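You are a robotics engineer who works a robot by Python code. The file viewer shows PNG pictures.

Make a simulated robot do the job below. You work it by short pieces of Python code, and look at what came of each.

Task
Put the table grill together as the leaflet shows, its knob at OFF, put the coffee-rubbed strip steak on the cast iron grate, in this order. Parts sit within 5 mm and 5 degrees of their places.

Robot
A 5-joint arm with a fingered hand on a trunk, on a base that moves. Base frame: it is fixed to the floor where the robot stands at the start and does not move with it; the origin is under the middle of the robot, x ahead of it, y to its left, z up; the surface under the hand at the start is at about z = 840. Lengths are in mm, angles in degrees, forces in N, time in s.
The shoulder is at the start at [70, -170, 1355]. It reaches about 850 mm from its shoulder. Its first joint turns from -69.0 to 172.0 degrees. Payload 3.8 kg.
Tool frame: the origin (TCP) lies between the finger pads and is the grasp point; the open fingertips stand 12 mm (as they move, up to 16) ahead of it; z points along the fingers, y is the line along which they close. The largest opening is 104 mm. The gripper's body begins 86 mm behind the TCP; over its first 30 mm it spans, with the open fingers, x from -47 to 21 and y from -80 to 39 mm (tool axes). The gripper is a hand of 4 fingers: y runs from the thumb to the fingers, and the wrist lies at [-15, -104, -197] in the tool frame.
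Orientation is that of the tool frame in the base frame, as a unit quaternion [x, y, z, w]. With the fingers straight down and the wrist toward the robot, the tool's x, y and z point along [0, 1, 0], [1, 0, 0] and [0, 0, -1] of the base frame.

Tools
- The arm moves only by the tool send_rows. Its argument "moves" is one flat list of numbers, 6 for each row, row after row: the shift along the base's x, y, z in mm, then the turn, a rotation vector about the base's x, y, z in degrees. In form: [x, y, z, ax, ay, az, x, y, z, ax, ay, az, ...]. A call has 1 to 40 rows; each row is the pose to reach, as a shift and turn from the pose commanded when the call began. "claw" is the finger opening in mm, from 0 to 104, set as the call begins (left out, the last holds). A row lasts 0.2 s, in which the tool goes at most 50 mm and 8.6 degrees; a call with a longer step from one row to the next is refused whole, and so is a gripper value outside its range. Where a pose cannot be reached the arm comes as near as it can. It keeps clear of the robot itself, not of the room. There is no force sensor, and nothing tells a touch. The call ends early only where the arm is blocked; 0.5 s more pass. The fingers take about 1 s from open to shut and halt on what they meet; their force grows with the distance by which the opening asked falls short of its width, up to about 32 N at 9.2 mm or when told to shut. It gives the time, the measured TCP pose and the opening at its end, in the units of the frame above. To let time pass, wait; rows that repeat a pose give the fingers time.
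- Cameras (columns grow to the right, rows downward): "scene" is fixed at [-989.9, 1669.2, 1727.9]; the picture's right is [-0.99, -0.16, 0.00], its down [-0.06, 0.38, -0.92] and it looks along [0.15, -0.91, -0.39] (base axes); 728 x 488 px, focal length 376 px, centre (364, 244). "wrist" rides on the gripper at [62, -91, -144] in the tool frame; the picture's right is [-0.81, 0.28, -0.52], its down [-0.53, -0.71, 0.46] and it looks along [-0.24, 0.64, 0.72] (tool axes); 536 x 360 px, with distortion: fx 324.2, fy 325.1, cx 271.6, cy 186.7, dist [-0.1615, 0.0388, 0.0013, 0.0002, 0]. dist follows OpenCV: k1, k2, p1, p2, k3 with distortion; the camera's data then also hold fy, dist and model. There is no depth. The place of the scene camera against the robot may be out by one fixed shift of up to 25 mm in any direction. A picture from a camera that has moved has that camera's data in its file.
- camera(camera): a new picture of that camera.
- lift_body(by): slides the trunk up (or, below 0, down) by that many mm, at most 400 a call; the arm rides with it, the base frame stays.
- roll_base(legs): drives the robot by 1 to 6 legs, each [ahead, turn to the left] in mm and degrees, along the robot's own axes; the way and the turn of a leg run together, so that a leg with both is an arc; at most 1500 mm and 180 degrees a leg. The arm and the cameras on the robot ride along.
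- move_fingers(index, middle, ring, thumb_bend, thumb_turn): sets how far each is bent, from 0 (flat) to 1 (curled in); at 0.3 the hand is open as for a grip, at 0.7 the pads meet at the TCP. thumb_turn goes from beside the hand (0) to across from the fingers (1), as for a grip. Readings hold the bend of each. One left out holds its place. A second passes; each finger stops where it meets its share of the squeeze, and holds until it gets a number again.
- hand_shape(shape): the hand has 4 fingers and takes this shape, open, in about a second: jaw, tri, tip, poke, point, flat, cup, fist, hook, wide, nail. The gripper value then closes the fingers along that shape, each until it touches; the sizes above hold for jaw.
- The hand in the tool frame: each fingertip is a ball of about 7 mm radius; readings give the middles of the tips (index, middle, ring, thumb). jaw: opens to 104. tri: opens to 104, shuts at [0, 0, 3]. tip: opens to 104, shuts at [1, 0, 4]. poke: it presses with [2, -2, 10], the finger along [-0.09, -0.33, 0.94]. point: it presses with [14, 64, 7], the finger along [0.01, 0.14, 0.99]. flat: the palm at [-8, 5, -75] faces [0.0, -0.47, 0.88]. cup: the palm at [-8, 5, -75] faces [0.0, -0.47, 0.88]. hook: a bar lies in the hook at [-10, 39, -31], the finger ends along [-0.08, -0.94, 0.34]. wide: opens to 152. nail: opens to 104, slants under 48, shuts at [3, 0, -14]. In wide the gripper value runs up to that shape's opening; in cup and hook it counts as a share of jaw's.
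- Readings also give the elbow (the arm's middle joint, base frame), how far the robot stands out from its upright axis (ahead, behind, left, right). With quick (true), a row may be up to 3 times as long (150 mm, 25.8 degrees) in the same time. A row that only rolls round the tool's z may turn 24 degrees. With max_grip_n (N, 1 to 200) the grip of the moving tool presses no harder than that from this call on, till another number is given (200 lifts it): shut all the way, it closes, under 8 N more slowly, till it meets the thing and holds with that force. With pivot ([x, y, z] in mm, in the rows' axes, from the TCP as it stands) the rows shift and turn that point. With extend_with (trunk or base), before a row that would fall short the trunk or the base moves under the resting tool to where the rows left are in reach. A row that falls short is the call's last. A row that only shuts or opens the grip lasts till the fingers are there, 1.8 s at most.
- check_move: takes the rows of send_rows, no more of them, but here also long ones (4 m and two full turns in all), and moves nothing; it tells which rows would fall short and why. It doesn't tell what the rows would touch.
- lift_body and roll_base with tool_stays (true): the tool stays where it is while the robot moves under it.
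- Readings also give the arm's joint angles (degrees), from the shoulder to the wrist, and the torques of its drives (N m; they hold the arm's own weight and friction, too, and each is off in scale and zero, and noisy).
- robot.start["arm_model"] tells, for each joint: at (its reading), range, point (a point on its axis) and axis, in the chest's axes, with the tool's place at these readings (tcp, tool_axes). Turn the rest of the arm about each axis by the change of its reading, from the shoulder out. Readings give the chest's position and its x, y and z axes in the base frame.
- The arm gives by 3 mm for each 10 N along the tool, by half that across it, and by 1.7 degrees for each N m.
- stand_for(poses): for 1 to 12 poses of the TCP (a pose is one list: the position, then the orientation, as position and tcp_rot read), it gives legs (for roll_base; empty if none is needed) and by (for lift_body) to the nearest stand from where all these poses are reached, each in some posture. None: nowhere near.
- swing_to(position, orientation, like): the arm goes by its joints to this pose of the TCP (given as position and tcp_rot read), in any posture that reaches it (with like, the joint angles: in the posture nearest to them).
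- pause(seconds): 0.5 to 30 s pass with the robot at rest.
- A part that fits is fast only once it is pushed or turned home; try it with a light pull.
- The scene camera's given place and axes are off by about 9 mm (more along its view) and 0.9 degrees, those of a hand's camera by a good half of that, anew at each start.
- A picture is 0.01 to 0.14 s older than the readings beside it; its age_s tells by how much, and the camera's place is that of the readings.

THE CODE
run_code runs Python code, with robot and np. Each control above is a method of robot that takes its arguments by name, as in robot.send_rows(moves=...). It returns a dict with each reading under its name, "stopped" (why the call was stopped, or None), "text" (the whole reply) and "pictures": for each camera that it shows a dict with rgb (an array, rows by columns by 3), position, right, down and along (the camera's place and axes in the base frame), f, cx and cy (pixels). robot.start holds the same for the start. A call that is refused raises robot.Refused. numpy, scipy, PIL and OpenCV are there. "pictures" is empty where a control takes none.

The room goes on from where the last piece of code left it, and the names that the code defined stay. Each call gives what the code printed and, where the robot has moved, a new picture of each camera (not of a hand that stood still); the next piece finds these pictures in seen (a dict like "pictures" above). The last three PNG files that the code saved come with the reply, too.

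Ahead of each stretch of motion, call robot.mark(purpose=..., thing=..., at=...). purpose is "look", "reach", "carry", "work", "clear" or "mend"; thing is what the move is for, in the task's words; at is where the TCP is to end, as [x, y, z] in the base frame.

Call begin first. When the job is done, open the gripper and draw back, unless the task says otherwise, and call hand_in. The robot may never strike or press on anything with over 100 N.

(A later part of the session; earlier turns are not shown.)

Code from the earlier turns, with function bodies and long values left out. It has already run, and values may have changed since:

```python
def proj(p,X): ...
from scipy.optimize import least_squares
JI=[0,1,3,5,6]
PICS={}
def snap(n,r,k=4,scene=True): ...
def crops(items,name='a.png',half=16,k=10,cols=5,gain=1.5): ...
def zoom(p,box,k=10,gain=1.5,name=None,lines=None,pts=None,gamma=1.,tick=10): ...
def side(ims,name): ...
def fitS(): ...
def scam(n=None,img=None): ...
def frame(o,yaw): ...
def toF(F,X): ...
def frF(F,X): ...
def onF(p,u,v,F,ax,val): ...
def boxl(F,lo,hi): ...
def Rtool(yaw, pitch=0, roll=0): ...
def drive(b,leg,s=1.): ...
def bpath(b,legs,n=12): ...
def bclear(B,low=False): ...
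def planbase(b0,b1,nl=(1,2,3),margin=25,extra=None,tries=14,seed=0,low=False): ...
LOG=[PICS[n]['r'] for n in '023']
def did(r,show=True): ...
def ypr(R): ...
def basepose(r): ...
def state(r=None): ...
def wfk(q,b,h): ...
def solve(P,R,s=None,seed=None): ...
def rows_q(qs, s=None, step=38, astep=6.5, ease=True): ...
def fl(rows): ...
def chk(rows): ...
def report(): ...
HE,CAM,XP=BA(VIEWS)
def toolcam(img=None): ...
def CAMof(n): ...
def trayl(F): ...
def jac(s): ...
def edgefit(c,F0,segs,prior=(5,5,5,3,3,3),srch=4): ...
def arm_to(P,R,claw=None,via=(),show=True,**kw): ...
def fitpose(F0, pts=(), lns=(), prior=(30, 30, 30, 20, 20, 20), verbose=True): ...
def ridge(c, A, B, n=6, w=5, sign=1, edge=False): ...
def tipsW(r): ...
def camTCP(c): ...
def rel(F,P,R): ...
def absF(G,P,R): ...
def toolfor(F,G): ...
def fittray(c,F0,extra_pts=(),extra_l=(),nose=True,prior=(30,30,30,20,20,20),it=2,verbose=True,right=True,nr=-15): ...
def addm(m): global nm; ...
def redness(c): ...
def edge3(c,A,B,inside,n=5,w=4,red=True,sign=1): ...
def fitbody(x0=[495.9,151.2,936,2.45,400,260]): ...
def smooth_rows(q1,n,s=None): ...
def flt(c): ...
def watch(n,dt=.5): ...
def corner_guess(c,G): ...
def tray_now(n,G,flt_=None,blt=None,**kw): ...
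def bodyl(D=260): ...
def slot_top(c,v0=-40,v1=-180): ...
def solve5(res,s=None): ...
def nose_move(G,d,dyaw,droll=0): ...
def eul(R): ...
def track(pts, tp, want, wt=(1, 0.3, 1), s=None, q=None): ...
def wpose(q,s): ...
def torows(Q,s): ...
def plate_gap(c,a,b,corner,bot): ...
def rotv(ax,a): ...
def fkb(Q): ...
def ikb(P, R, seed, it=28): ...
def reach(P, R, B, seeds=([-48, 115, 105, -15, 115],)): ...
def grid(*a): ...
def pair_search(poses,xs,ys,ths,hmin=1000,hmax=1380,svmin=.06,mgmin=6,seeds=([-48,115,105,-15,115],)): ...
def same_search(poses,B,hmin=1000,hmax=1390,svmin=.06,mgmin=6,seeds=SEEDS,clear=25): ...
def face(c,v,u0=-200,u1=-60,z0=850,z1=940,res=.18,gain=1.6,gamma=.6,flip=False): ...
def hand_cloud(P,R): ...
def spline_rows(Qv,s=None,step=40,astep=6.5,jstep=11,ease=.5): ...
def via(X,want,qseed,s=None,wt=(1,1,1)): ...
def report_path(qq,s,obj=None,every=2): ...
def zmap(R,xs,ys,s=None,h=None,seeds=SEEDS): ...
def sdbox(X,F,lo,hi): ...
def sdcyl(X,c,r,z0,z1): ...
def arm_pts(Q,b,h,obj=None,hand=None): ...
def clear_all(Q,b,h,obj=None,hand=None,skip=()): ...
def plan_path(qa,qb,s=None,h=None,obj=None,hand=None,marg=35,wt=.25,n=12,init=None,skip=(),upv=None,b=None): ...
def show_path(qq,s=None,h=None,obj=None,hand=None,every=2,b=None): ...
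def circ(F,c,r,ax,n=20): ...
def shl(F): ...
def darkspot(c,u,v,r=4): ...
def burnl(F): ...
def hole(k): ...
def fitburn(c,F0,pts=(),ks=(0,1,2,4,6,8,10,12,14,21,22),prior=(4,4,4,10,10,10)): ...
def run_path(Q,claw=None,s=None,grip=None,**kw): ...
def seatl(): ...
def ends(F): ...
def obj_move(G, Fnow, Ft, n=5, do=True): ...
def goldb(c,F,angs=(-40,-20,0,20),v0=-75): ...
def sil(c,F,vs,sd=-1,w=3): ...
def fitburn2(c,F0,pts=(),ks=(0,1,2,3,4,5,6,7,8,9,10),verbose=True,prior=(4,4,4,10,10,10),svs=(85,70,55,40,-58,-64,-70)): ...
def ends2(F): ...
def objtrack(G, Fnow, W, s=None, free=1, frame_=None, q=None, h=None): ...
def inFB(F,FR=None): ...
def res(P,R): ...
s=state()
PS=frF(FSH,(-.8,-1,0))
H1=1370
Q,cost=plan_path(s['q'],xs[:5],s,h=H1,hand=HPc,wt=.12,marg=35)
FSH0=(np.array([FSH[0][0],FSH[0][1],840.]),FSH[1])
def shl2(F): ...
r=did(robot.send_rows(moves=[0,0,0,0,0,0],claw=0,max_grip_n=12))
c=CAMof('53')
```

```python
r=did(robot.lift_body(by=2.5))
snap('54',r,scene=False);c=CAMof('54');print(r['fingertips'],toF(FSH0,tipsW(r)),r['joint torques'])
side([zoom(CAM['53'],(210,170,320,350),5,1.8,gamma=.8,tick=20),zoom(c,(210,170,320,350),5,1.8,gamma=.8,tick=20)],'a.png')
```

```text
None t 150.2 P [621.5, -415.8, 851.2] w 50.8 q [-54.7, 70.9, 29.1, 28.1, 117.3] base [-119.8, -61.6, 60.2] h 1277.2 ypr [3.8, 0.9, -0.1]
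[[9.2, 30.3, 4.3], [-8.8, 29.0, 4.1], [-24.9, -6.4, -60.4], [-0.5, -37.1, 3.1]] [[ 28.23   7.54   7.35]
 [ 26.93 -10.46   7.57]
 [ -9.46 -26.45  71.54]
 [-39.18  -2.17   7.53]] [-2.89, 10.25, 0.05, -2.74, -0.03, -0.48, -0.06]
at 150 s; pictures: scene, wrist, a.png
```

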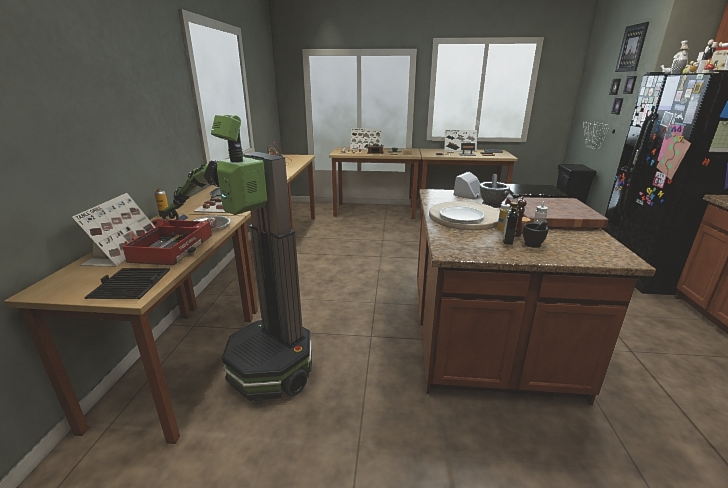

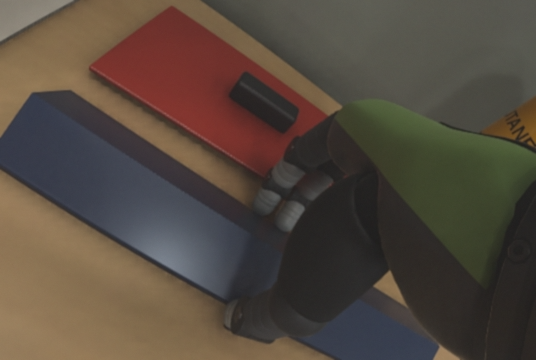

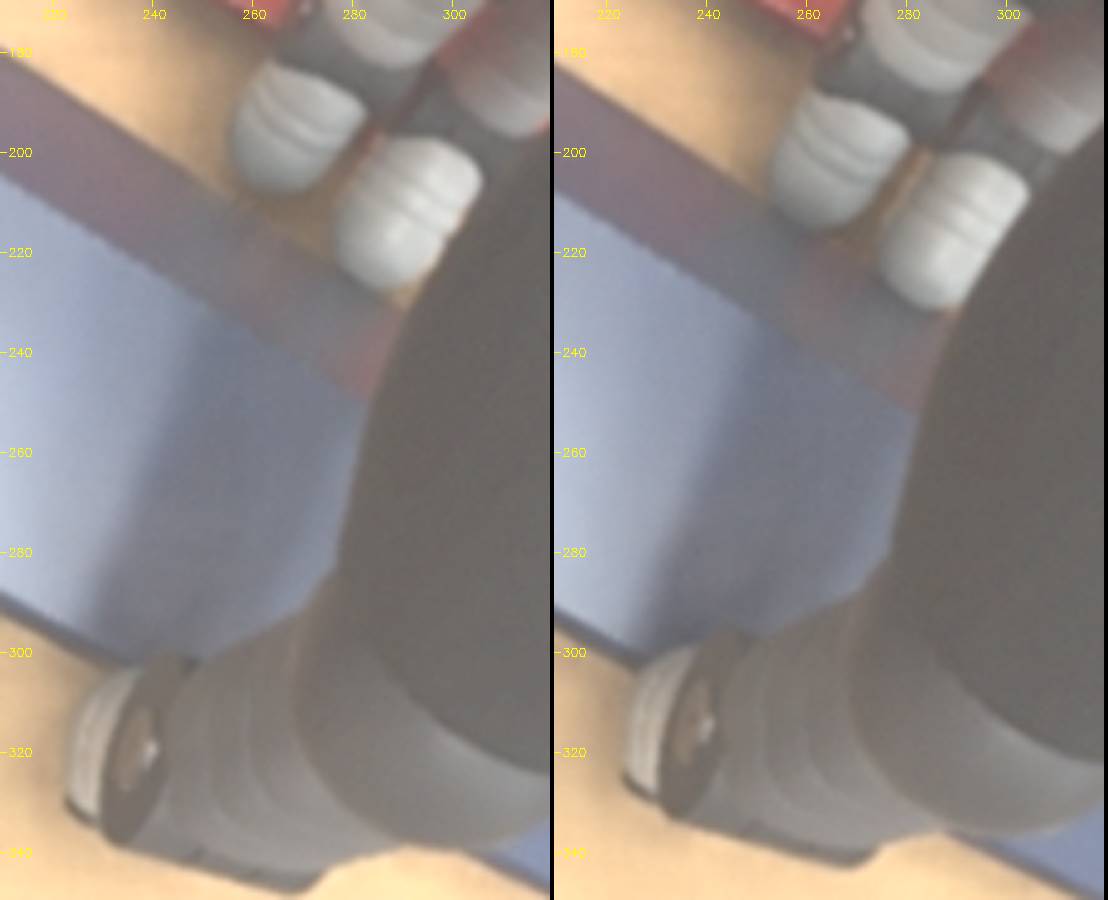

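```python
robot.mark(purpose='carry',thing='heat shield',at=[370,-2,907])
r=did(robot.lift_body(by=20))
snap('55',r,scene=False);c=CAMof('55');print(r['fingertips'],toF(FSH0,tipsW(r)),r['joint torques'])
side([zoom(CAM['54'],(0,60,450,360),1.5,1.8,gamma=.8,tick=40),zoom(c,(0,60,450,360),1.5,1.8,gamma=.8,tick=40)],'a.png')
```

```text
None t 151.1 P [623.9, -415.2, 867.8] w 32.6 q [-54.3, 70.7, 29.2, 27.8, 117.0] base [-119.8, -61.6, 60.2] h 1295.0 ypr [3.9, 1.1, 0.0]
[[9.1, 22.9, 4.0], [-8.9, 19.8, 3.6], [-24.9, -7.4, -56.0], [0.4, -23.9, 2.8]] [[ 23.26   7.92  24.23]
 [ 20.18 -10.09  24.56]
 [ -8.08 -26.18  83.63]
 [-23.54  -0.86  24.56]] [-4.11, 12.24, 0.0, -3.76, -0.04, -0.19, 0.06]
at 152 s; pictures: scene, wrist, a.png
```

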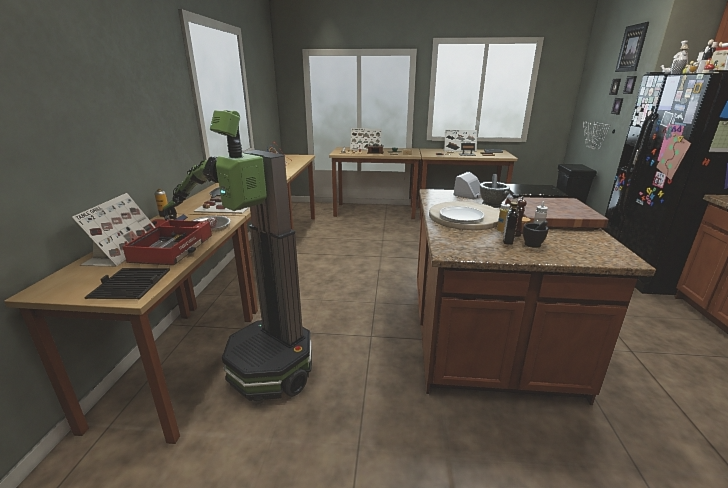

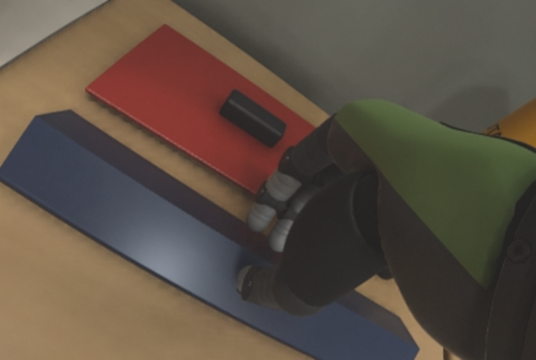

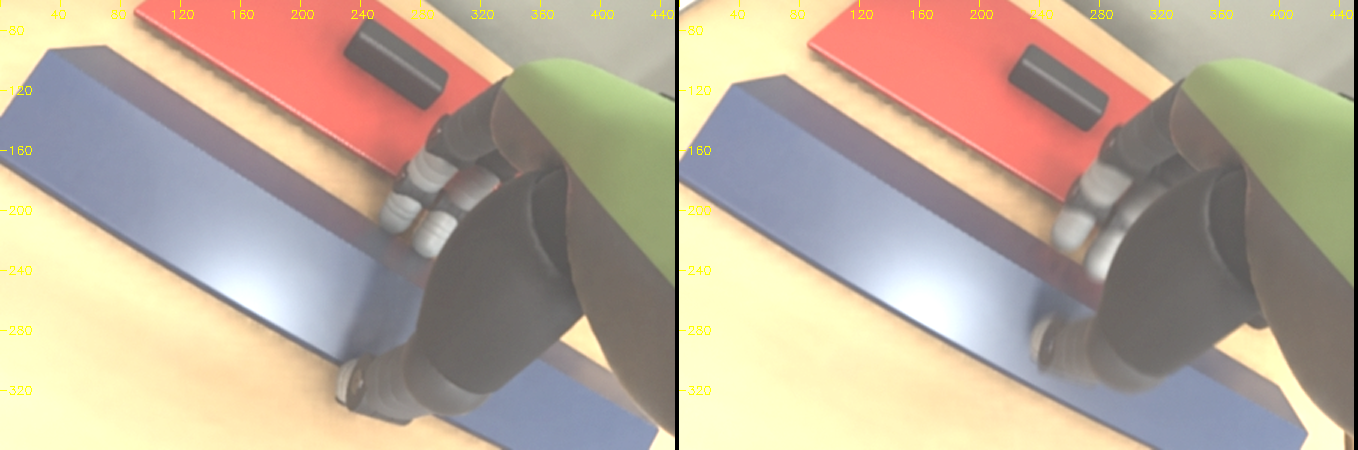

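```python
robot.mark(purpose='mend',thing='heat shield',at=[620,-416,850])
r=did(robot.hand_shape(shape='nail'));print(r['fingertips'],r['bend'])
r=did(robot.send_rows(moves=[0,0,0,0,0,0],claw=66));print(r['fingertips'],r['bend'])
snap('56',r,scene=False);c=CAMof('56')
zoom(c,(0,20,440,360),3,1.6,'a.png',lines=shl2(FSH0),gamma=.8,tick=20)
zoom(c,(200,130,350,360),5,2,'b.png',gamma=.7,tick=20,pts=tipsW(r))
```

```text
None t 152.6 P [623.1, -416.3, 870.4] w 96.1 q [-54.0, 70.5, 29.2, 27.5, 116.6] base [-119.8, -61.6, 60.2] h 1299.3 ypr [3.8, 1.3, -0.2]
[[1.2, 57.1, 2.8], [-8.7, -5.4, -43.7], [-24.7, -7.2, -54.8], [-0.2, -57.4, 2.5]] [0.32, 0.91, 0.95, 0.31, 0.97]
None t 153.8 P [623.2, -416.4, 870.5] w 67.2 q [-54.0, 70.5, 29.2, 27.5, 116.6] base [-119.8, -61.6, 60.2] h 1299.3 ypr [3.8, 1.3, -0.2]
[[-0.5, 37.4, 0.1], [-8.9, -4.4, -47.8], [-24.7, -6.3, -56.0], [1.5, -39.8, 1.1]] [0.48, 0.93, 0.95, 0.42, 1.0]
at 154 s; pictures: scene, wrist, a.png, b.png
```

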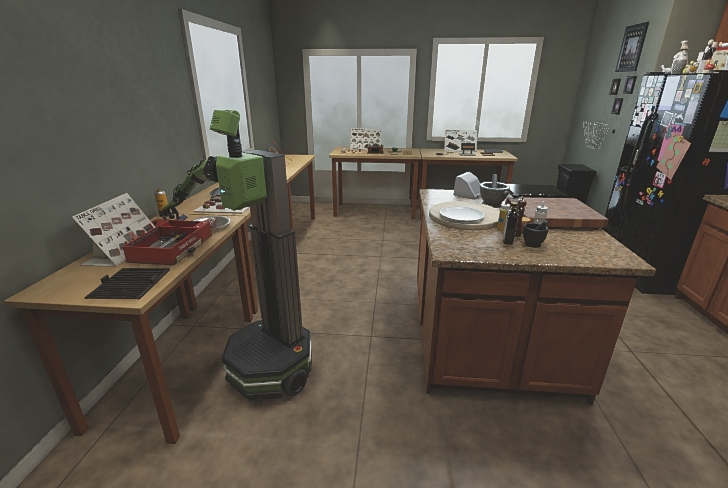

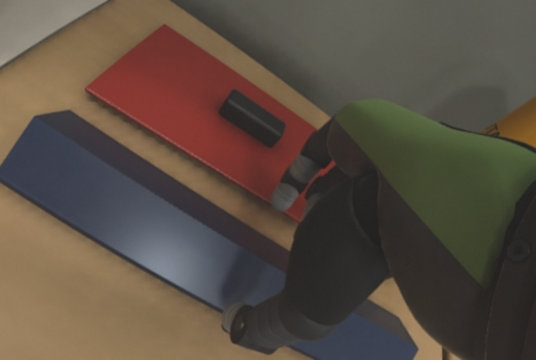

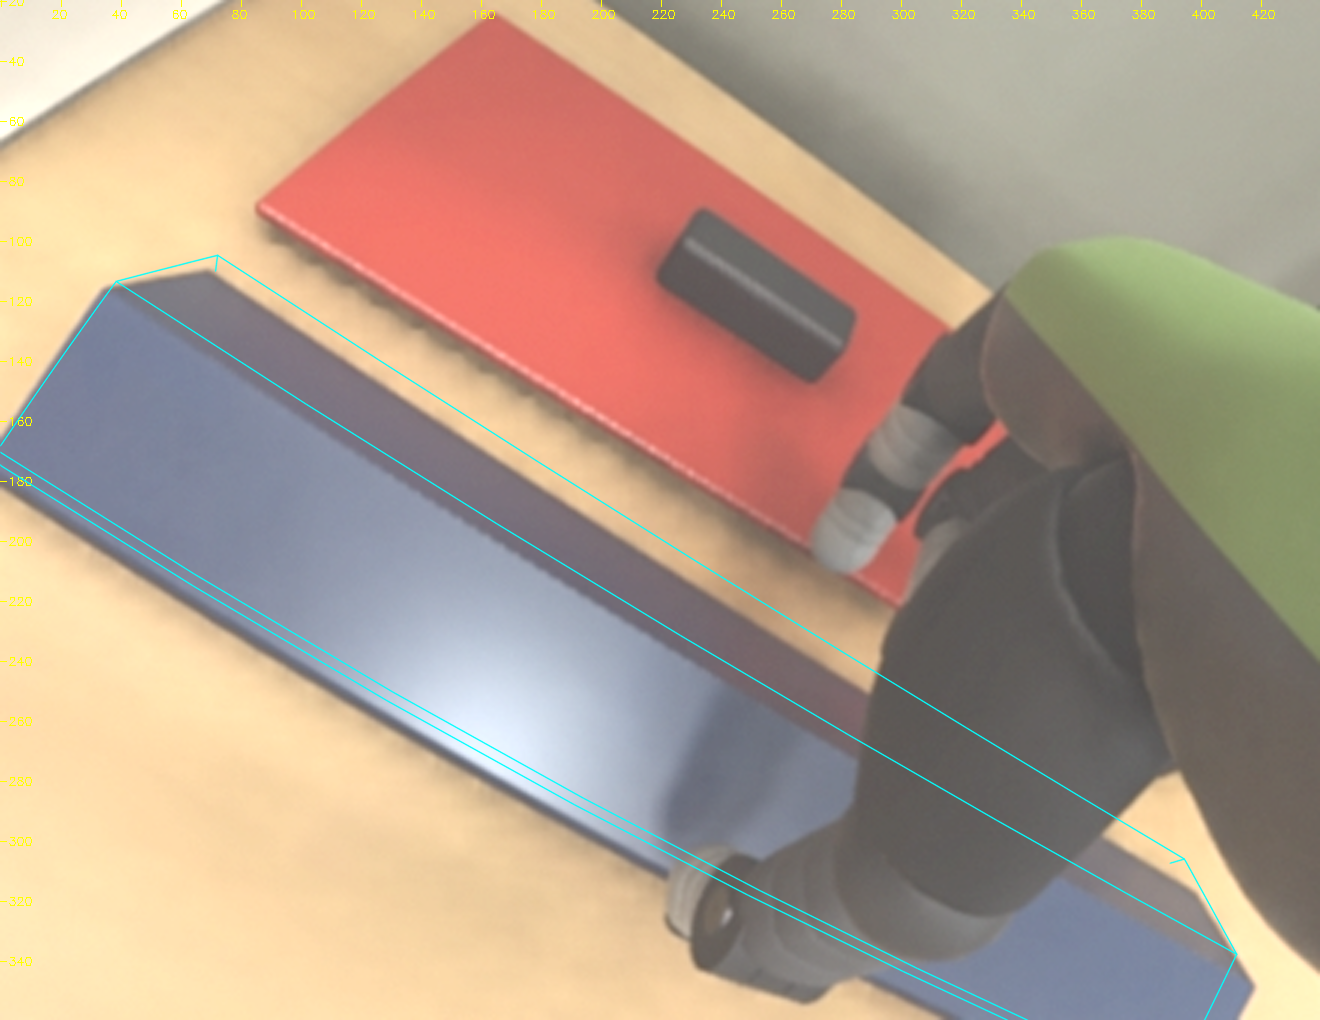

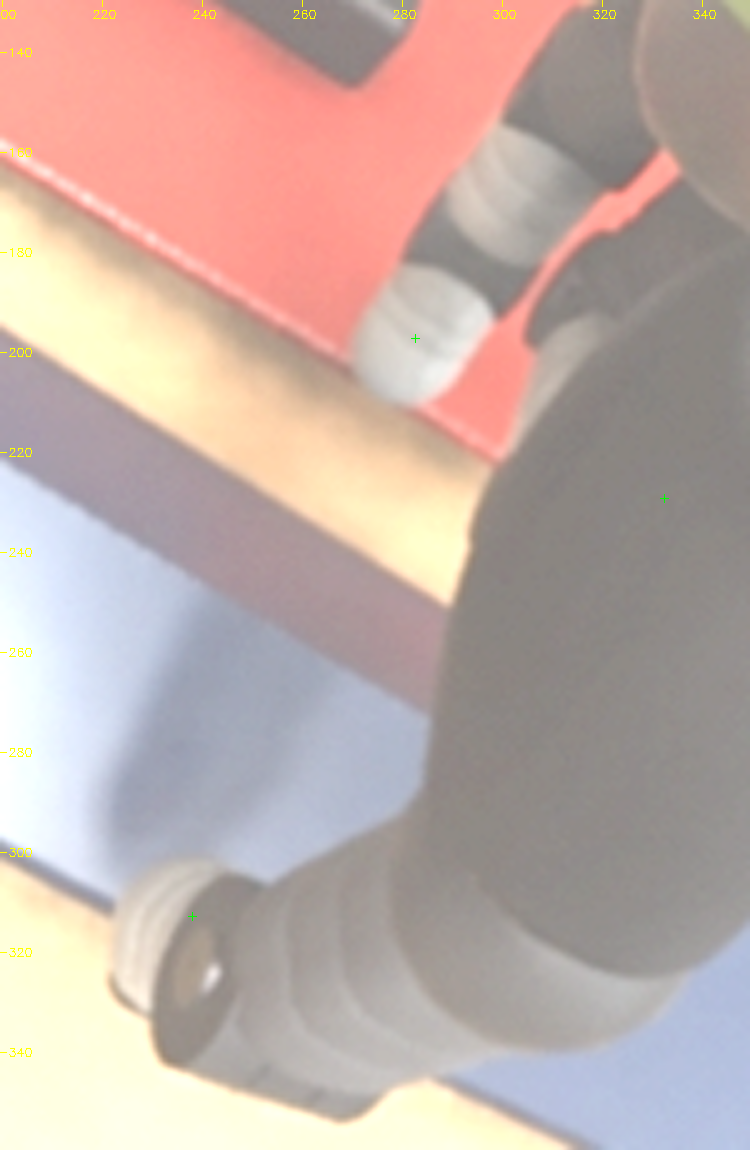

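```python
crops([('56',35,115.5),('56',69,109.3),('56',418,348.5),('56',398,316.5),('51',12,226.5),('51',39.5,182),('51',65.5,168.5),('51',348.5,355),('51',337,324),('56',86,89)],'a.png',half=12,k=11,gain=1.8)
```

```text
at 154 s; pictures: a.png
```

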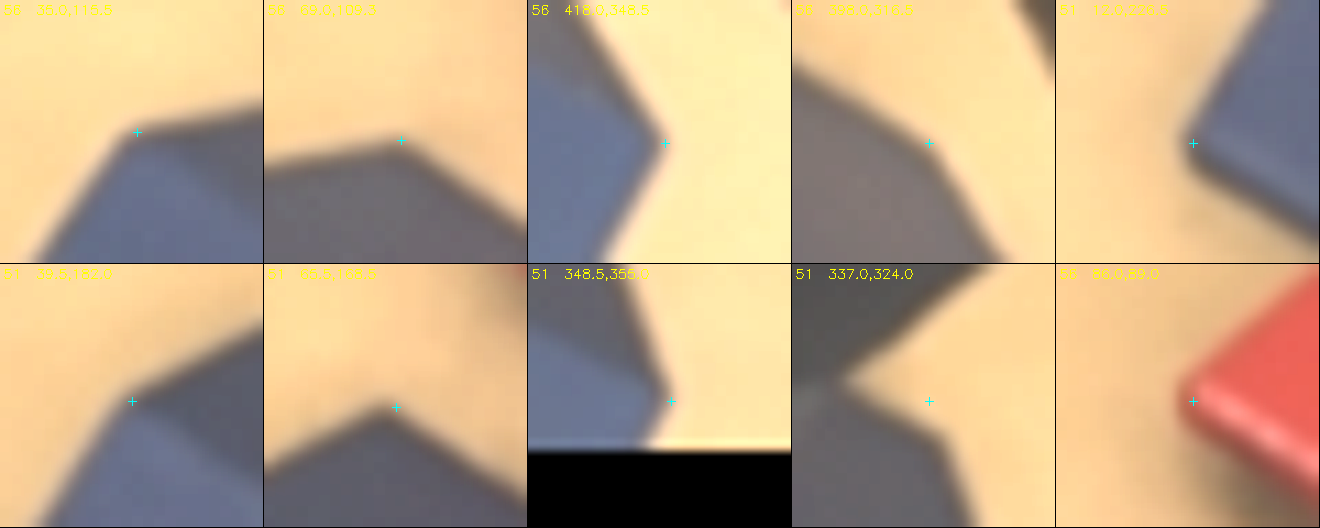

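```python
def edgepts(cam,A,B,n=5,w=3,ch=None):
    im=cam['rgb'].astype(float);g=(im[...,0]-im[...,2]);cc=dict(cam);cc['rgb']=np.repeat(np.clip(g+100,0,255).astype(np.uint8)[...,None],3,2)
    return cc
c51,c56,c32,c52=CAM['51'],CAM['56'],CAM['32'],CAM['52']
def mod(x): # half width, skirt, ridge, half length
    w,sk,rg,L=x;return dict(LR=(0,L,rg),LB=(w,L,sk),LF=(-w,L,sk),LF0=(-w,L,0),RR=(0,-L,rg),RB=(w,-L,sk))
o51=[('LR',38.8,182.3),('LB',64.6,168.0),('LF',11.2,225.8),('LF0',11.8,228.8),('RR',348.5,354.5),('RB',338.2,327.3)]
o56=[('LR',34.3,115.6),('LB',69,109.3),('RR',418,348.5),('RB',398.3,317.3)]
o32=[('LR',105.3,28.7),('LF',70,73.7),('LF0',69,79.8)]
def f(x):
    M=mod(x[:4]);Fa=frame((x[4],x[5],x[10]),x[6]);Fb=frame((x[7],x[8],x[10]),x[9]);res=[]
    for cam,F,ob in((c51,Fa,o51),(c56,Fb,o56),(c32,Fa,o32)):
        for k,u,v in ob: res+=list(proj(cam,frF(F,M[k]))[0]-[u,v])
    return np.r_[res,(x[10]-840)/1.]
rr=least_squares(f,[29.3,5,22.7,137,623,-415,3.8,619,-415,3.8,840]);print(rr.x,rr.fun)
xsh=rr.x;FS56=frame((xsh[7],xsh[8],xsh[10]),xsh[9]);print(toF(FS56,tipsW(r)))
```

```text
[  28.69    5.1    24.63  138.09  622.81 -416.47    3.64  618.6  -417.14    3.07  839.52] [ 0.62  0.2   0.45  0.83  0.94  0.65  1.07  0.48  0.66  0.06  0.71 -0.13  0.32  0.29  0.06  0.16 -0.65  0.28 -0.57 -0.34 -0.98 -0.85 -0.99 -1.06 -0.91 -0.87 -0.48]
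[[ 42.03   0.47  31.73]
 [ -0.73  -8.31  78.7 ]
 [ -2.61 -24.1   86.91]
 [-35.15   1.47  28.98]]
at 154 s; pictures: none, as the robot has not moved
```

```python
s=state();tp=np.array(r['fingertips']);mid=(tp[0]+tp[3])/2
Rg=Rtool(3.1-1.4,-.7,0);Pg=frF(FS56,(0,0,0));Pg[2]=846.3;Pg=Pg-Rg@mid
x,e=solve(Pg,Rg,s);rise=wfk(x[:5],s['b'],s['h'])[0][2]-s['p'][2];print(x,e,'rise',rise,'trunk',x[5]-s['h'],toF(FS56,tp[[0,3]]@Rg.T+Pg))
rows=smooth_rows(x[:5],3);chk(rows)
if rise>-12:
    r=did(robot.send_rows(moves=fl(rows)));print(toF(FS56,tipsW(r)[[0,3]]))
    r=did(robot.lift_body(by=float(round(Pg[2]-r['position'][2],1))));print(r['fingertips'],toF(FS56,tipsW(r)[[0,3]]),r['joint torques'])
    snap('57',r,scene=False);c=CAMof('57')
    zoom(c,(200,150,330,350),5,2,'a.png',gamma=.7,tick=20,pts=tipsW(r)[[0,3]])
```

```text
[ -57.91   72.05   31.24   26.71  121.71 1272.36] 2.7880337622830213e-12 rise 3.325020157729341 trunk -26.93972533693568 [[ 38.57  -1.92   6.81]
 [-38.57   1.92   6.75]]
every row is in reach
None t 154.6 P [619.7, -415.7, 872.3] w 65.6 q [-57.5, 71.9, 31.1, 26.9, 121.2] base [-119.8, -61.6, 60.2] h 1299.3 ypr [1.8, -0.6, 0.3]
[[ 42.18   0.95  33.28]
 [-40.3    2.71  34.19]]
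None t 155.6 P [620.2, -417.3, 848.5] w 65.6 q [-57.6, 71.9, 30.8, 27.2, 121.3] base [-119.8, -61.6, 60.2] h 1271.5 ypr [1.9, -0.5, 0.3]
[[0.5, 41.0, -0.9], [-9.1, -4.3, -47.9], [-25.1, -7.3, -54.4], [0.4, -41.5, -1.0]] [[ 42.6   -0.56   9.54]
 [-39.89   0.96  10.33]] [-3.44, 10.54, 0.0, -3.24, -0.05, -0.42, 0.0]
at 156 s; pictures: scene, wrist, a.png
```

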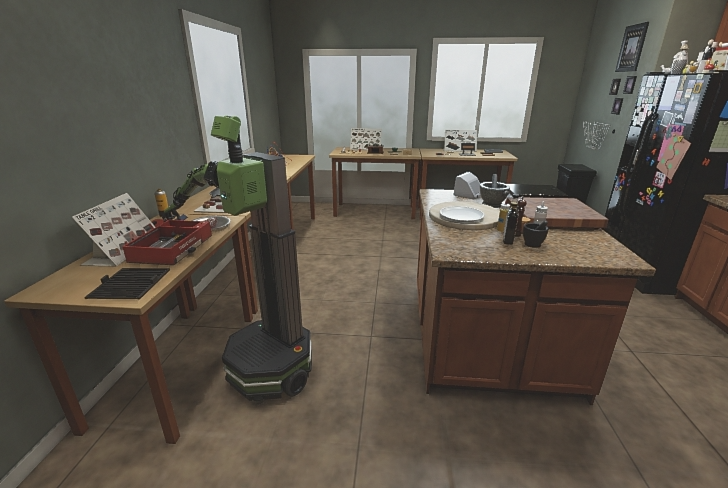

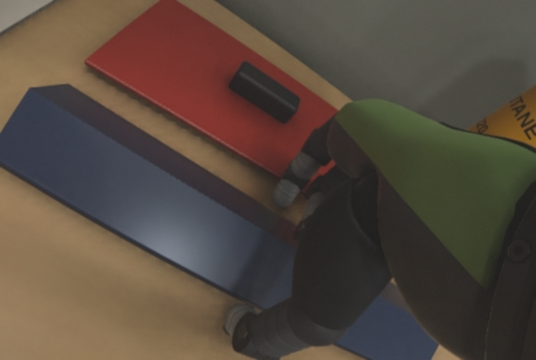

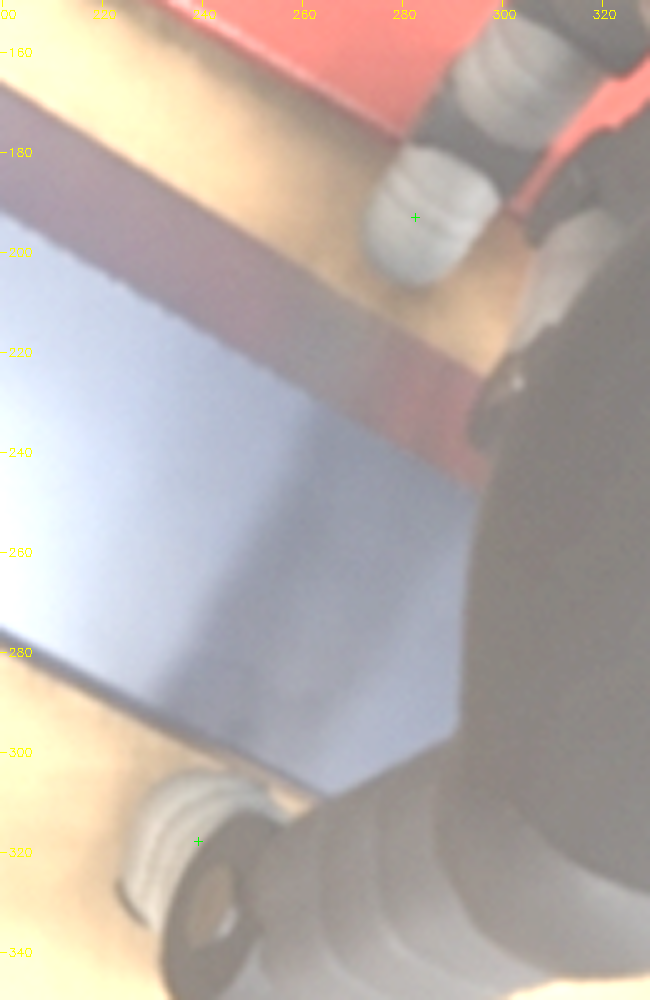

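```python
rc=robot.camera(camera='wrist');print(rc.keys());print(rc['pictures']['wrist']['position'],PICS['57']['w']['position'])
r=did(robot.pause(seconds=.5));print(r['fingertips'],toF(FS56,tipsW(r)[[0,3]]),r['joint torques'])
for r_ in LOG[-14:]:
    s_=state(r_);print(r_['time_s'],s_['q'],s_['h'],s_['P'][2],'fk z-h',round(s_['p'][2]-s_['h'],1),'dP',s_['dP'],np.array(r_['joint torques'])[JI])
```

```text
dict_keys(['stopped', 'text', 'taken', 'pictures'])
[ 526.6 -359.   993.2] [ 526.6 -359.   993.2]
None t 156.1 P [620.2, -417.2, 848.4] w 65.6 q [-57.5, 71.9, 30.8, 27.2, 121.3] base [-119.8, -61.6, 60.2] h 1271.6 ypr [1.9, -0.5, 0.3]
[[0.5, 41.0, -0.9], [-9.1, -4.3, -47.9], [-25.1, -7.3, -54.4], [0.4, -41.5, -1.0]] [[ 42.6   -0.46   9.44]
 [-39.88   1.06  10.23]] [-3.58, 10.67, 0.01, -3.67, -0.04, -0.26, 0.02]
137.9 [-35.1  57.2 137.7 -91.9  95.9] 1279.1 889.2 fk z-h -389.2 dP [-0.27 -0.36 -0.72] [ 0.83  8.93  4.34 -0.01  0.03]
139.4 [-35.2  57.1 137.6 -91.7  95.8] 1279.2 890.1 fk z-h -390.3 dP [ 0.   -1.23  1.18] [ 0.47  8.81  4.24 -0.04  0.03]
141.0 [-35.2  57.3 137.7 -91.7  96. ] 1370.8 979.6 fk z-h -389.3 dP [ 0.1   1.38 -1.94] [-0.02  9.62  4.7  -0.13  0.05]
146.1 [-53.9  70.4  29.1  27.6 116.5] 1370.7 941.1 fk z-h -427.7 dP [ 0.43  2.98 -1.86] [-4.44 12.44 -3.15 -0.35  0.08]
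147.7 [-54.2  70.6  29.3  27.6 116.8] 1279.5 851.3 fk z-h -427.1 dP [ 1.09 -0.92 -1.07] [-4.05 10.63 -2.37 -0.22  0.06]
148.2 [-54.6  70.9  29.2  27.8 117.2] 1277.1 851.1 fk z-h -424.8 dP [ 0.37  0.41 -1.23] [-4.2   9.1  -1.19 -0.02 -0.05]
149.3 [-55.   71.   29.4  27.8 117.5] 1277.2 852.1 fk z-h -424.8 dP [ 0.85  0.92 -0.26] [-2.66  9.56 -1.91 -0.49 -0.04]
150.2 [-54.7  70.9  29.1  28.1 117.3] 1277.2 851.2 fk z-h -424.5 dP [ 0.    1.2  -1.45] [-2.89 10.25 -2.74 -0.48 -0.06]
151.1 [-54.3  70.7  29.2  27.8 117. ] 1295.0 867.8 fk z-h -426.2 dP [ 0.12  0.37 -1.05] [-4.11 12.24 -3.76 -0.19  0.06]
152.6 [-54.   70.5  29.2  27.5 116.6] 1299.3 870.4 fk z-h -427.4 dP [ 0.84  1.02 -1.52] [-4.49 11.8  -3.62 -0.29  0.04]
153.8 [-54.   70.5  29.2  27.5 116.6] 1299.3 870.5 fk z-h -427.4 dP [ 0.94  0.92 -1.42] [-3.72 11.93 -3.36 -0.27  0.03]
154.6 [-57.5  71.9  31.1  26.9 121.2] 1299.3 872.3 fk z-h -424.6 dP [ 0.67  1.77 -2.37] [-4.4  11.14 -3.3  -0.23  0.07]
155.6 [-57.6  71.9  30.8  27.2 121.3] 1271.5 848.5 fk z-h -423.6 dP [0.14 1.12 0.56] [-3.44 10.54 -3.24 -0.42  0.  ]
156.1 [-57.5  71.9  30.8  27.2 121.3] 1271.6 848.4 fk z-h -423.6 dP [-0.12  0.58  0.38] [-3.58 10.67 -3.67 -0.26  0.02]
at 156 s; pictures: scene, wrist
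```

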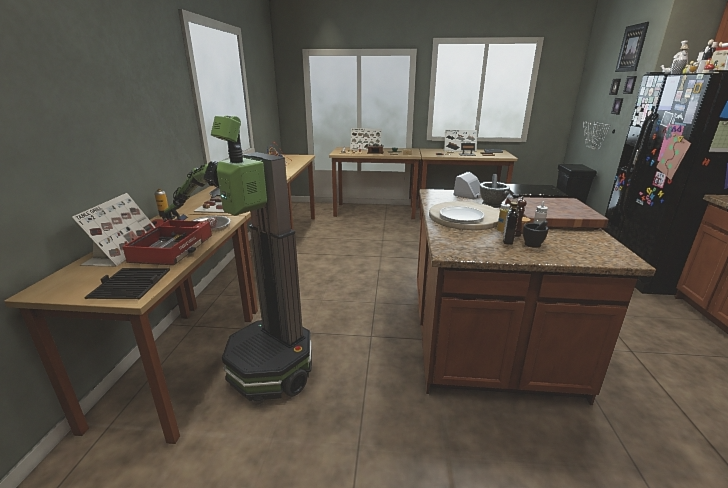

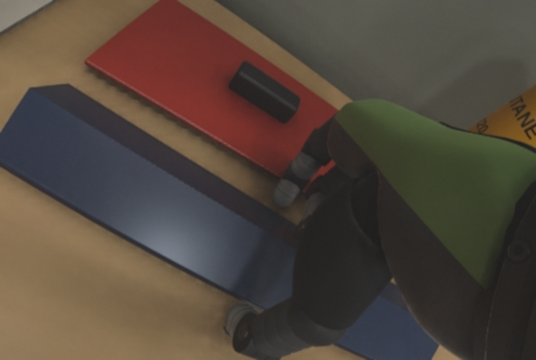

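```python
def zr(r_):
    s_=state(r_);print('q',s_['q'],'h',s_['h'],'z',s_['P'][2],'fk z-h',round(s_['p'][2]-s_['h'],1),'torq',np.array(r_['joint torques'])[JI],'tips',r_['fingertips'],r_['width'])
r=did(robot.lift_body(by=-4));zr(r);print(toF(FS56,tipsW(r)[[0,3]]))
snap('58',r,scene=False);c=CAMof('58')
side([zoom(CAM['57'],(200,150,330,350),5,2,gamma=.7,tick=20),zoom(c,(200,150,330,350),5,2,gamma=.7,tick=20)],'a.png')
```

```text
None t 157.0 P [620.6, -416.2, 848.8] w 66.2 q [-57.3, 72.0, 30.8, 27.0, 121.2] base [-119.8, -61.6, 60.2] h 1269.5 ypr [1.8, -0.1, 0.1]
q [-57.3  72.   30.8  27.  121.2] h 1269.5 z 848.8 fk z-h -422.9 torq [-4.33  8.15 -1.82 -0.25 -0.08] tips [[0.3, 38.8, 0.6], [-9.1, -4.3, -47.9], [-25.1, -7.3, -54.4], [-0.9, -41.1, -1.0]] 66.2
[[ 40.84   0.26   8.63]
 [-39.06   0.85  10.34]]
at 157 s; pictures: scene, wrist, a.png
```

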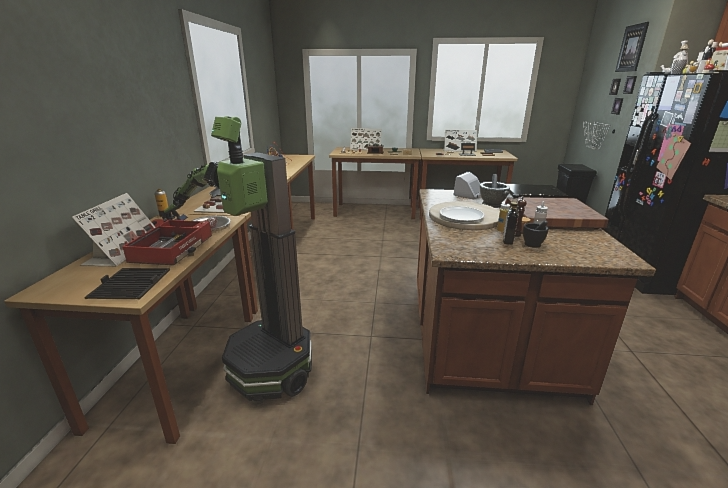

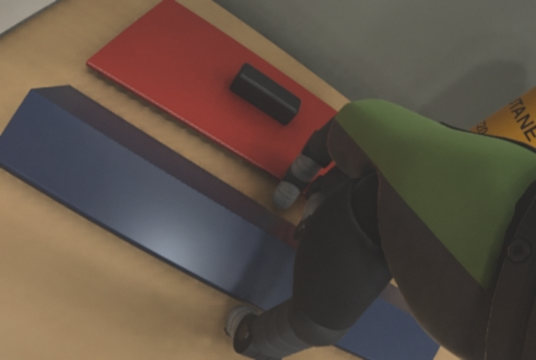

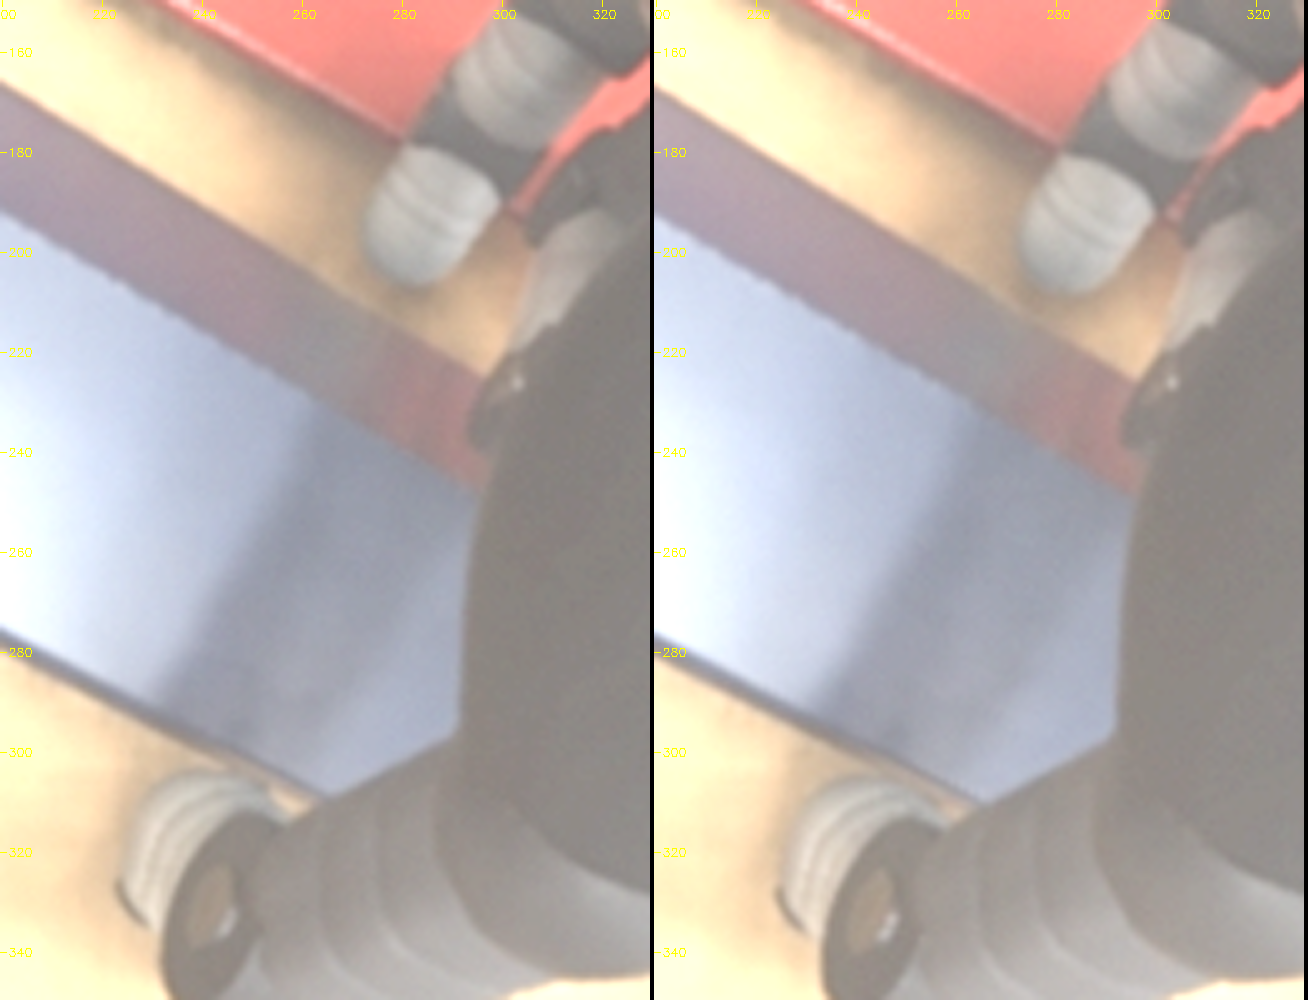

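```python
r=did(robot.send_rows(moves=[0,0,0,0,0,0]*3,claw=0,max_grip_n=20));zr(r);print(toF(FS56,tipsW(r)[[0,3]]))
snap('59',r,scene=False);c=CAMof('59')
side([zoom(CAM['58'],(200,150,330,350),5,2,gamma=.7,tick=20),zoom(c,(200,150,330,350),5,2,gamma=.7,tick=20)],'a.png')
```

```text
None t 158.1 P [620.0, -416.1, 842.9] w 40.7 q [-58.0, 72.1, 31.7, 26.1, 121.8] base [-119.8, -61.6, 60.2] h 1268.6 ypr [1.5, -0.6, 0.1]
q [-58.   72.1  31.7  26.1 121.8] h 1268.6 z 842.9 fk z-h -425.2 torq [-4.12 10.78 -3.67 -0.17  0.04] tips [[2.3, 25.7, -13.8], [-9.1, -4.3, -47.9], [-25.1, -7.3, -54.4], [1.8, -26.7, -15.0]] 40.7
[[ 27.34   2.51  16.93]
 [-25.04   3.49  18.65]]
at 158 s; pictures: scene, wrist, a.png
```

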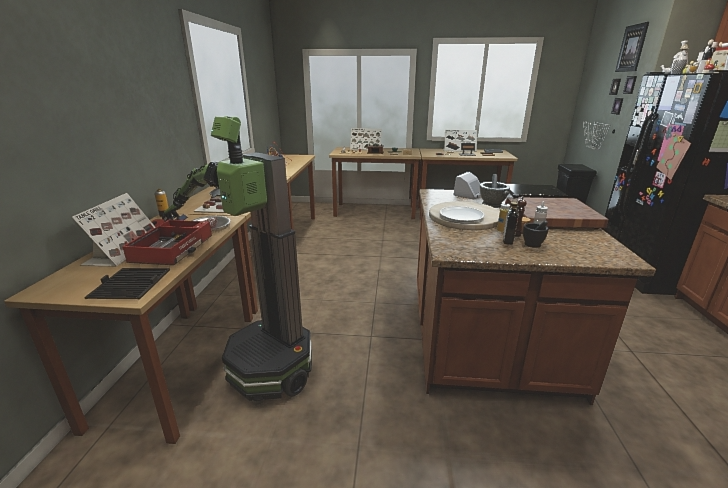

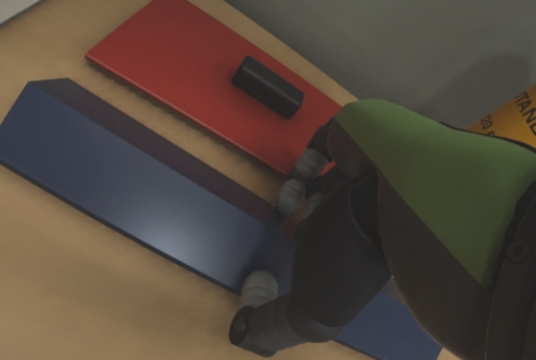

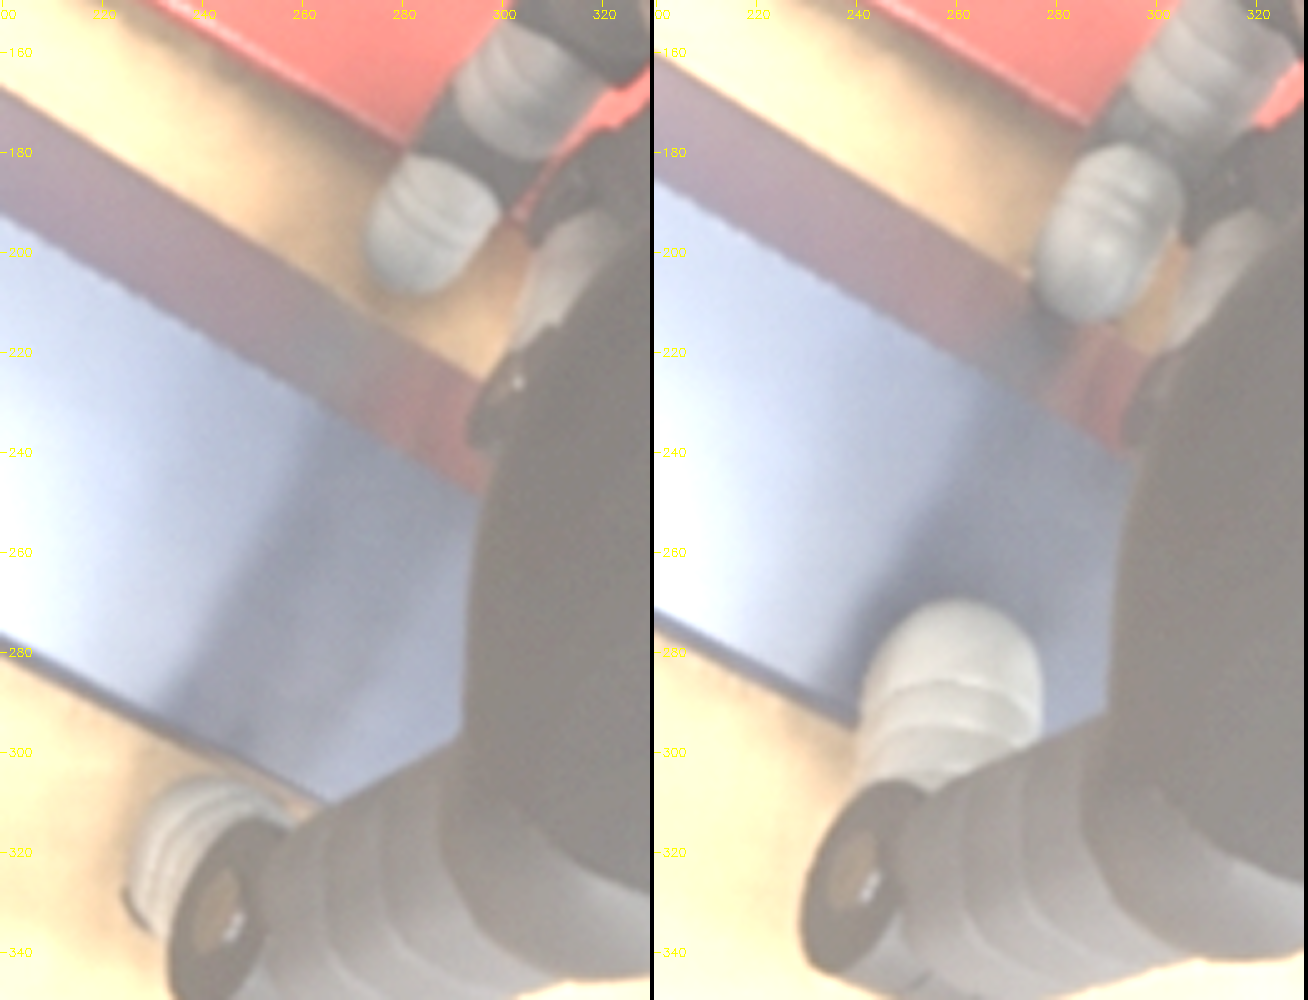

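```python
r=did(robot.send_rows(moves=[0,0,0,0,0,0]*4,claw=59));zr(r);print(toF(FS56,tipsW(r)[[0,3]]))
snap('60',r,scene=False);c=CAMof('60')
side([zoom(CAM['59'],(200,150,330,350),5,2,gamma=.7,tick=20),zoom(c,(200,150,330,350),5,2,gamma=.7,tick=20)],'a.png')
```

```text
None t 159.4 P [619.7, -416.1, 843.0] w 59.0 q [-58.0, 72.1, 31.7, 26.1, 121.8] base [-119.8, -61.6, 60.2] h 1268.6 ypr [1.5, -0.6, 0.1]
q [-58.   72.1  31.7  26.1 121.8] h 1268.6 z 843.0 fk z-h -425.2 torq [-3.85 10.92 -3.71 -0.32  0.05] tips [[0.3, 36.7, -5.2], [-9.1, -4.3, -47.9], [-25.1, -7.3, -54.4], [0.6, -38.5, -6.5]] 59.0
[[ 37.9    0.23   8.32]
 [-37.25   2.65  10.36]]
at 159 s; pictures: scene, wrist, a.png
```

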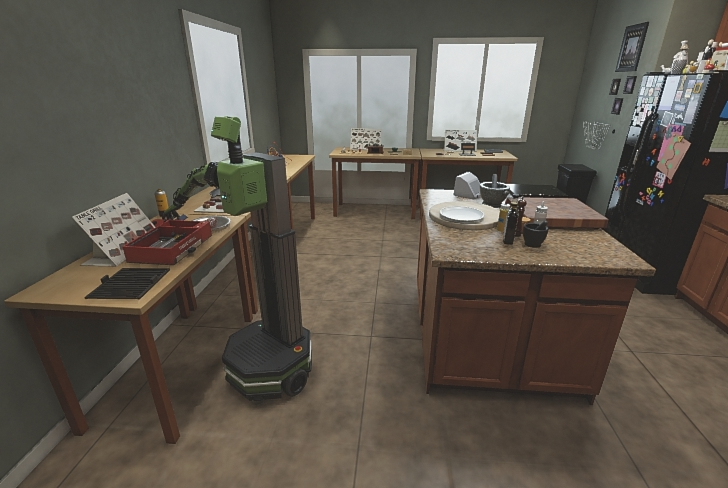

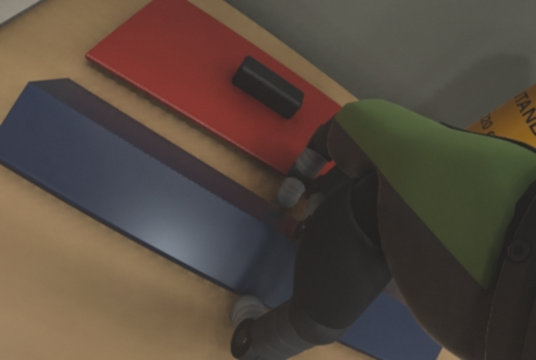

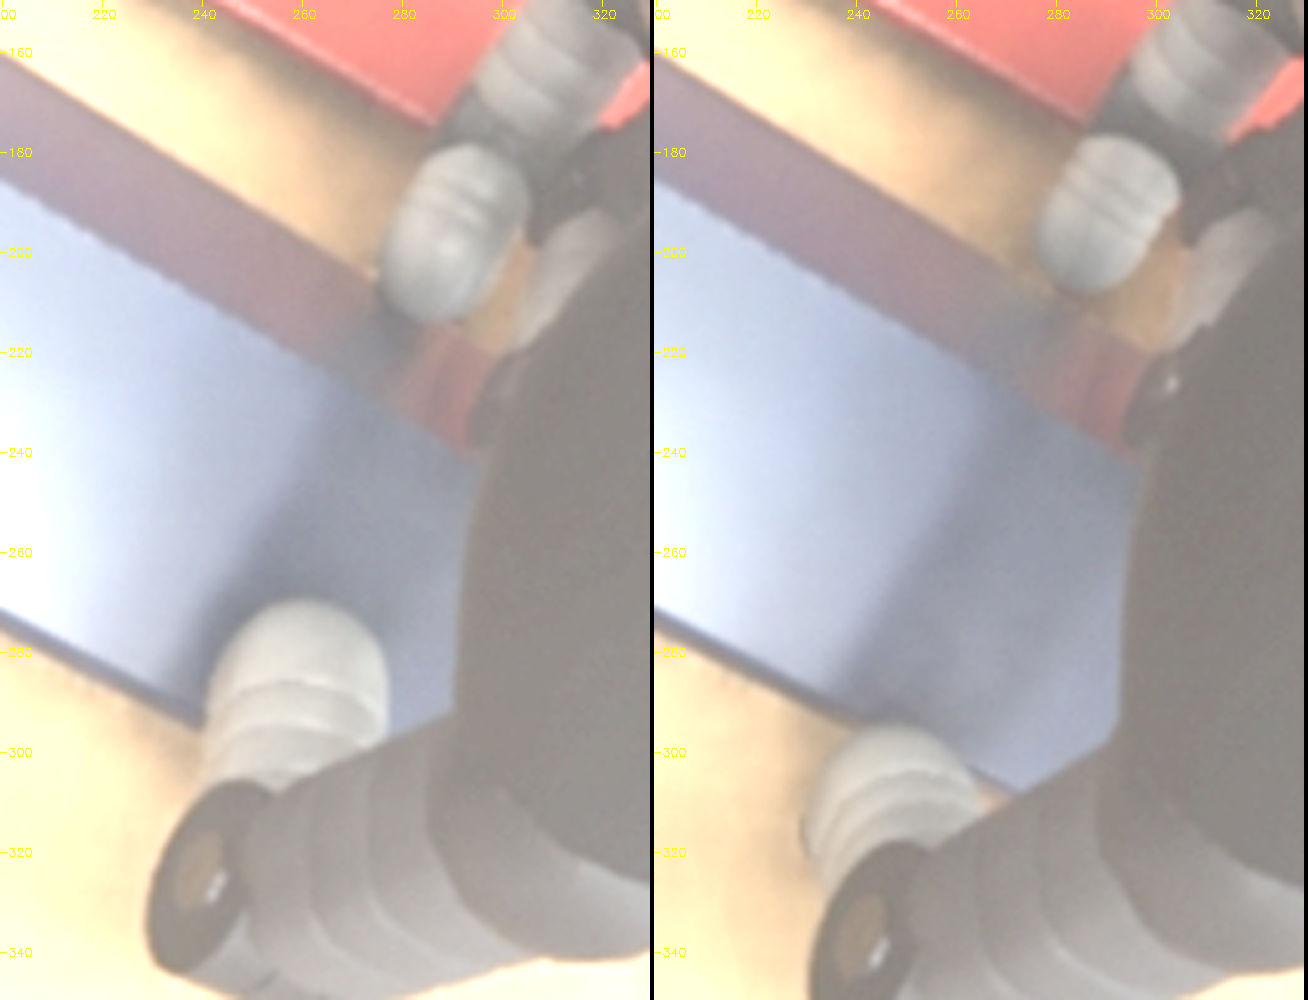

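```python
r=did(robot.lift_body(by=-7));zr(r);print(toF(FS56,tipsW(r)[[0,3]]))
r=did(robot.send_rows(moves=[0,0,0,0,0,0]*4,claw=0,max_grip_n=16));zr(r);print(toF(FS56,tipsW(r)[[0,3]]))
r=did(robot.pause(seconds=.5));zr(r);print(toF(FS56,tipsW(r)[[0,3]]))
snap('61',r,scene=False);c=CAMof('61')
side([zoom(CAM['60'],(200,150,330,350),5,2,gamma=.7,tick=20),zoom(c,(200,150,330,350),5,2,gamma=.7,tick=20)],'a.png')
```

```text
None t 160.1 P [619.4, -415.9, 841.5] w 58.4 q [-58.4, 72.5, 31.3, 26.5, 122.4] base [-119.8, -61.6, 60.2] h 1263.2 ypr [1.4, -0.5, -0.2]
q [-58.4  72.5  31.3  26.5 122.4] h 1263.2 z 841.5 fk z-h -421.3 torq [-4.04  7.79 -1.02 -0.23 -0.03] tips [[0.1, 36.1, -5.6], [-9.1, -4.3, -47.9], [-25.1, -7.3, -54.4], [-0.1, -38.3, -6.9]] 58.4
[[ 37.     0.24   7.27]
 [-37.36   2.24   9.21]]
None t 161.2 P [621.2, -416.1, 838.3] w 50.8 q [-57.9, 72.2, 31.4, 26.3, 121.9] base [-119.8, -61.6, 60.2] h 1262.6 ypr [1.5, -0.3, -0.2]
q [-57.9  72.2  31.4  26.3 121.9] h 1262.6 z 838.3 fk z-h -423.5 torq [-3.41  8.34 -2.58 -0.03 -0.08] tips [[0.5, 30.7, -13.1], [-9.3, -3.6, -50.9], [-24.9, -6.8, -58.6], [0.2, -35.0, -11.8]] 50.8
[[ 33.43   0.57  11.7 ]
 [-32.26   2.11  10.78]]
None t 161.7 P [621.1, -416.0, 838.4] w 50.8 q [-58.0, 72.2, 31.4, 26.3, 122.1] base [-119.8, -61.6, 60.2] h 1262.6 ypr [1.5, -0.6, -0.1]
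q [-58.   72.2  31.4  26.3 122.1] h 1262.6 z 838.4 fk z-h -423.4 torq [-4.45  8.91 -1.94 -0.02 -0.04] tips [[0.5, 30.7, -13.1], [-9.3, -3.6, -50.9], [-24.7, -6.7, -58.6], [0.5, -33.8, -11.4]] 50.8
[[ 33.39   0.65  11.68]
 [-31.1    2.47  10.61]]
at 162 s; pictures: scene, wrist, a.png
```

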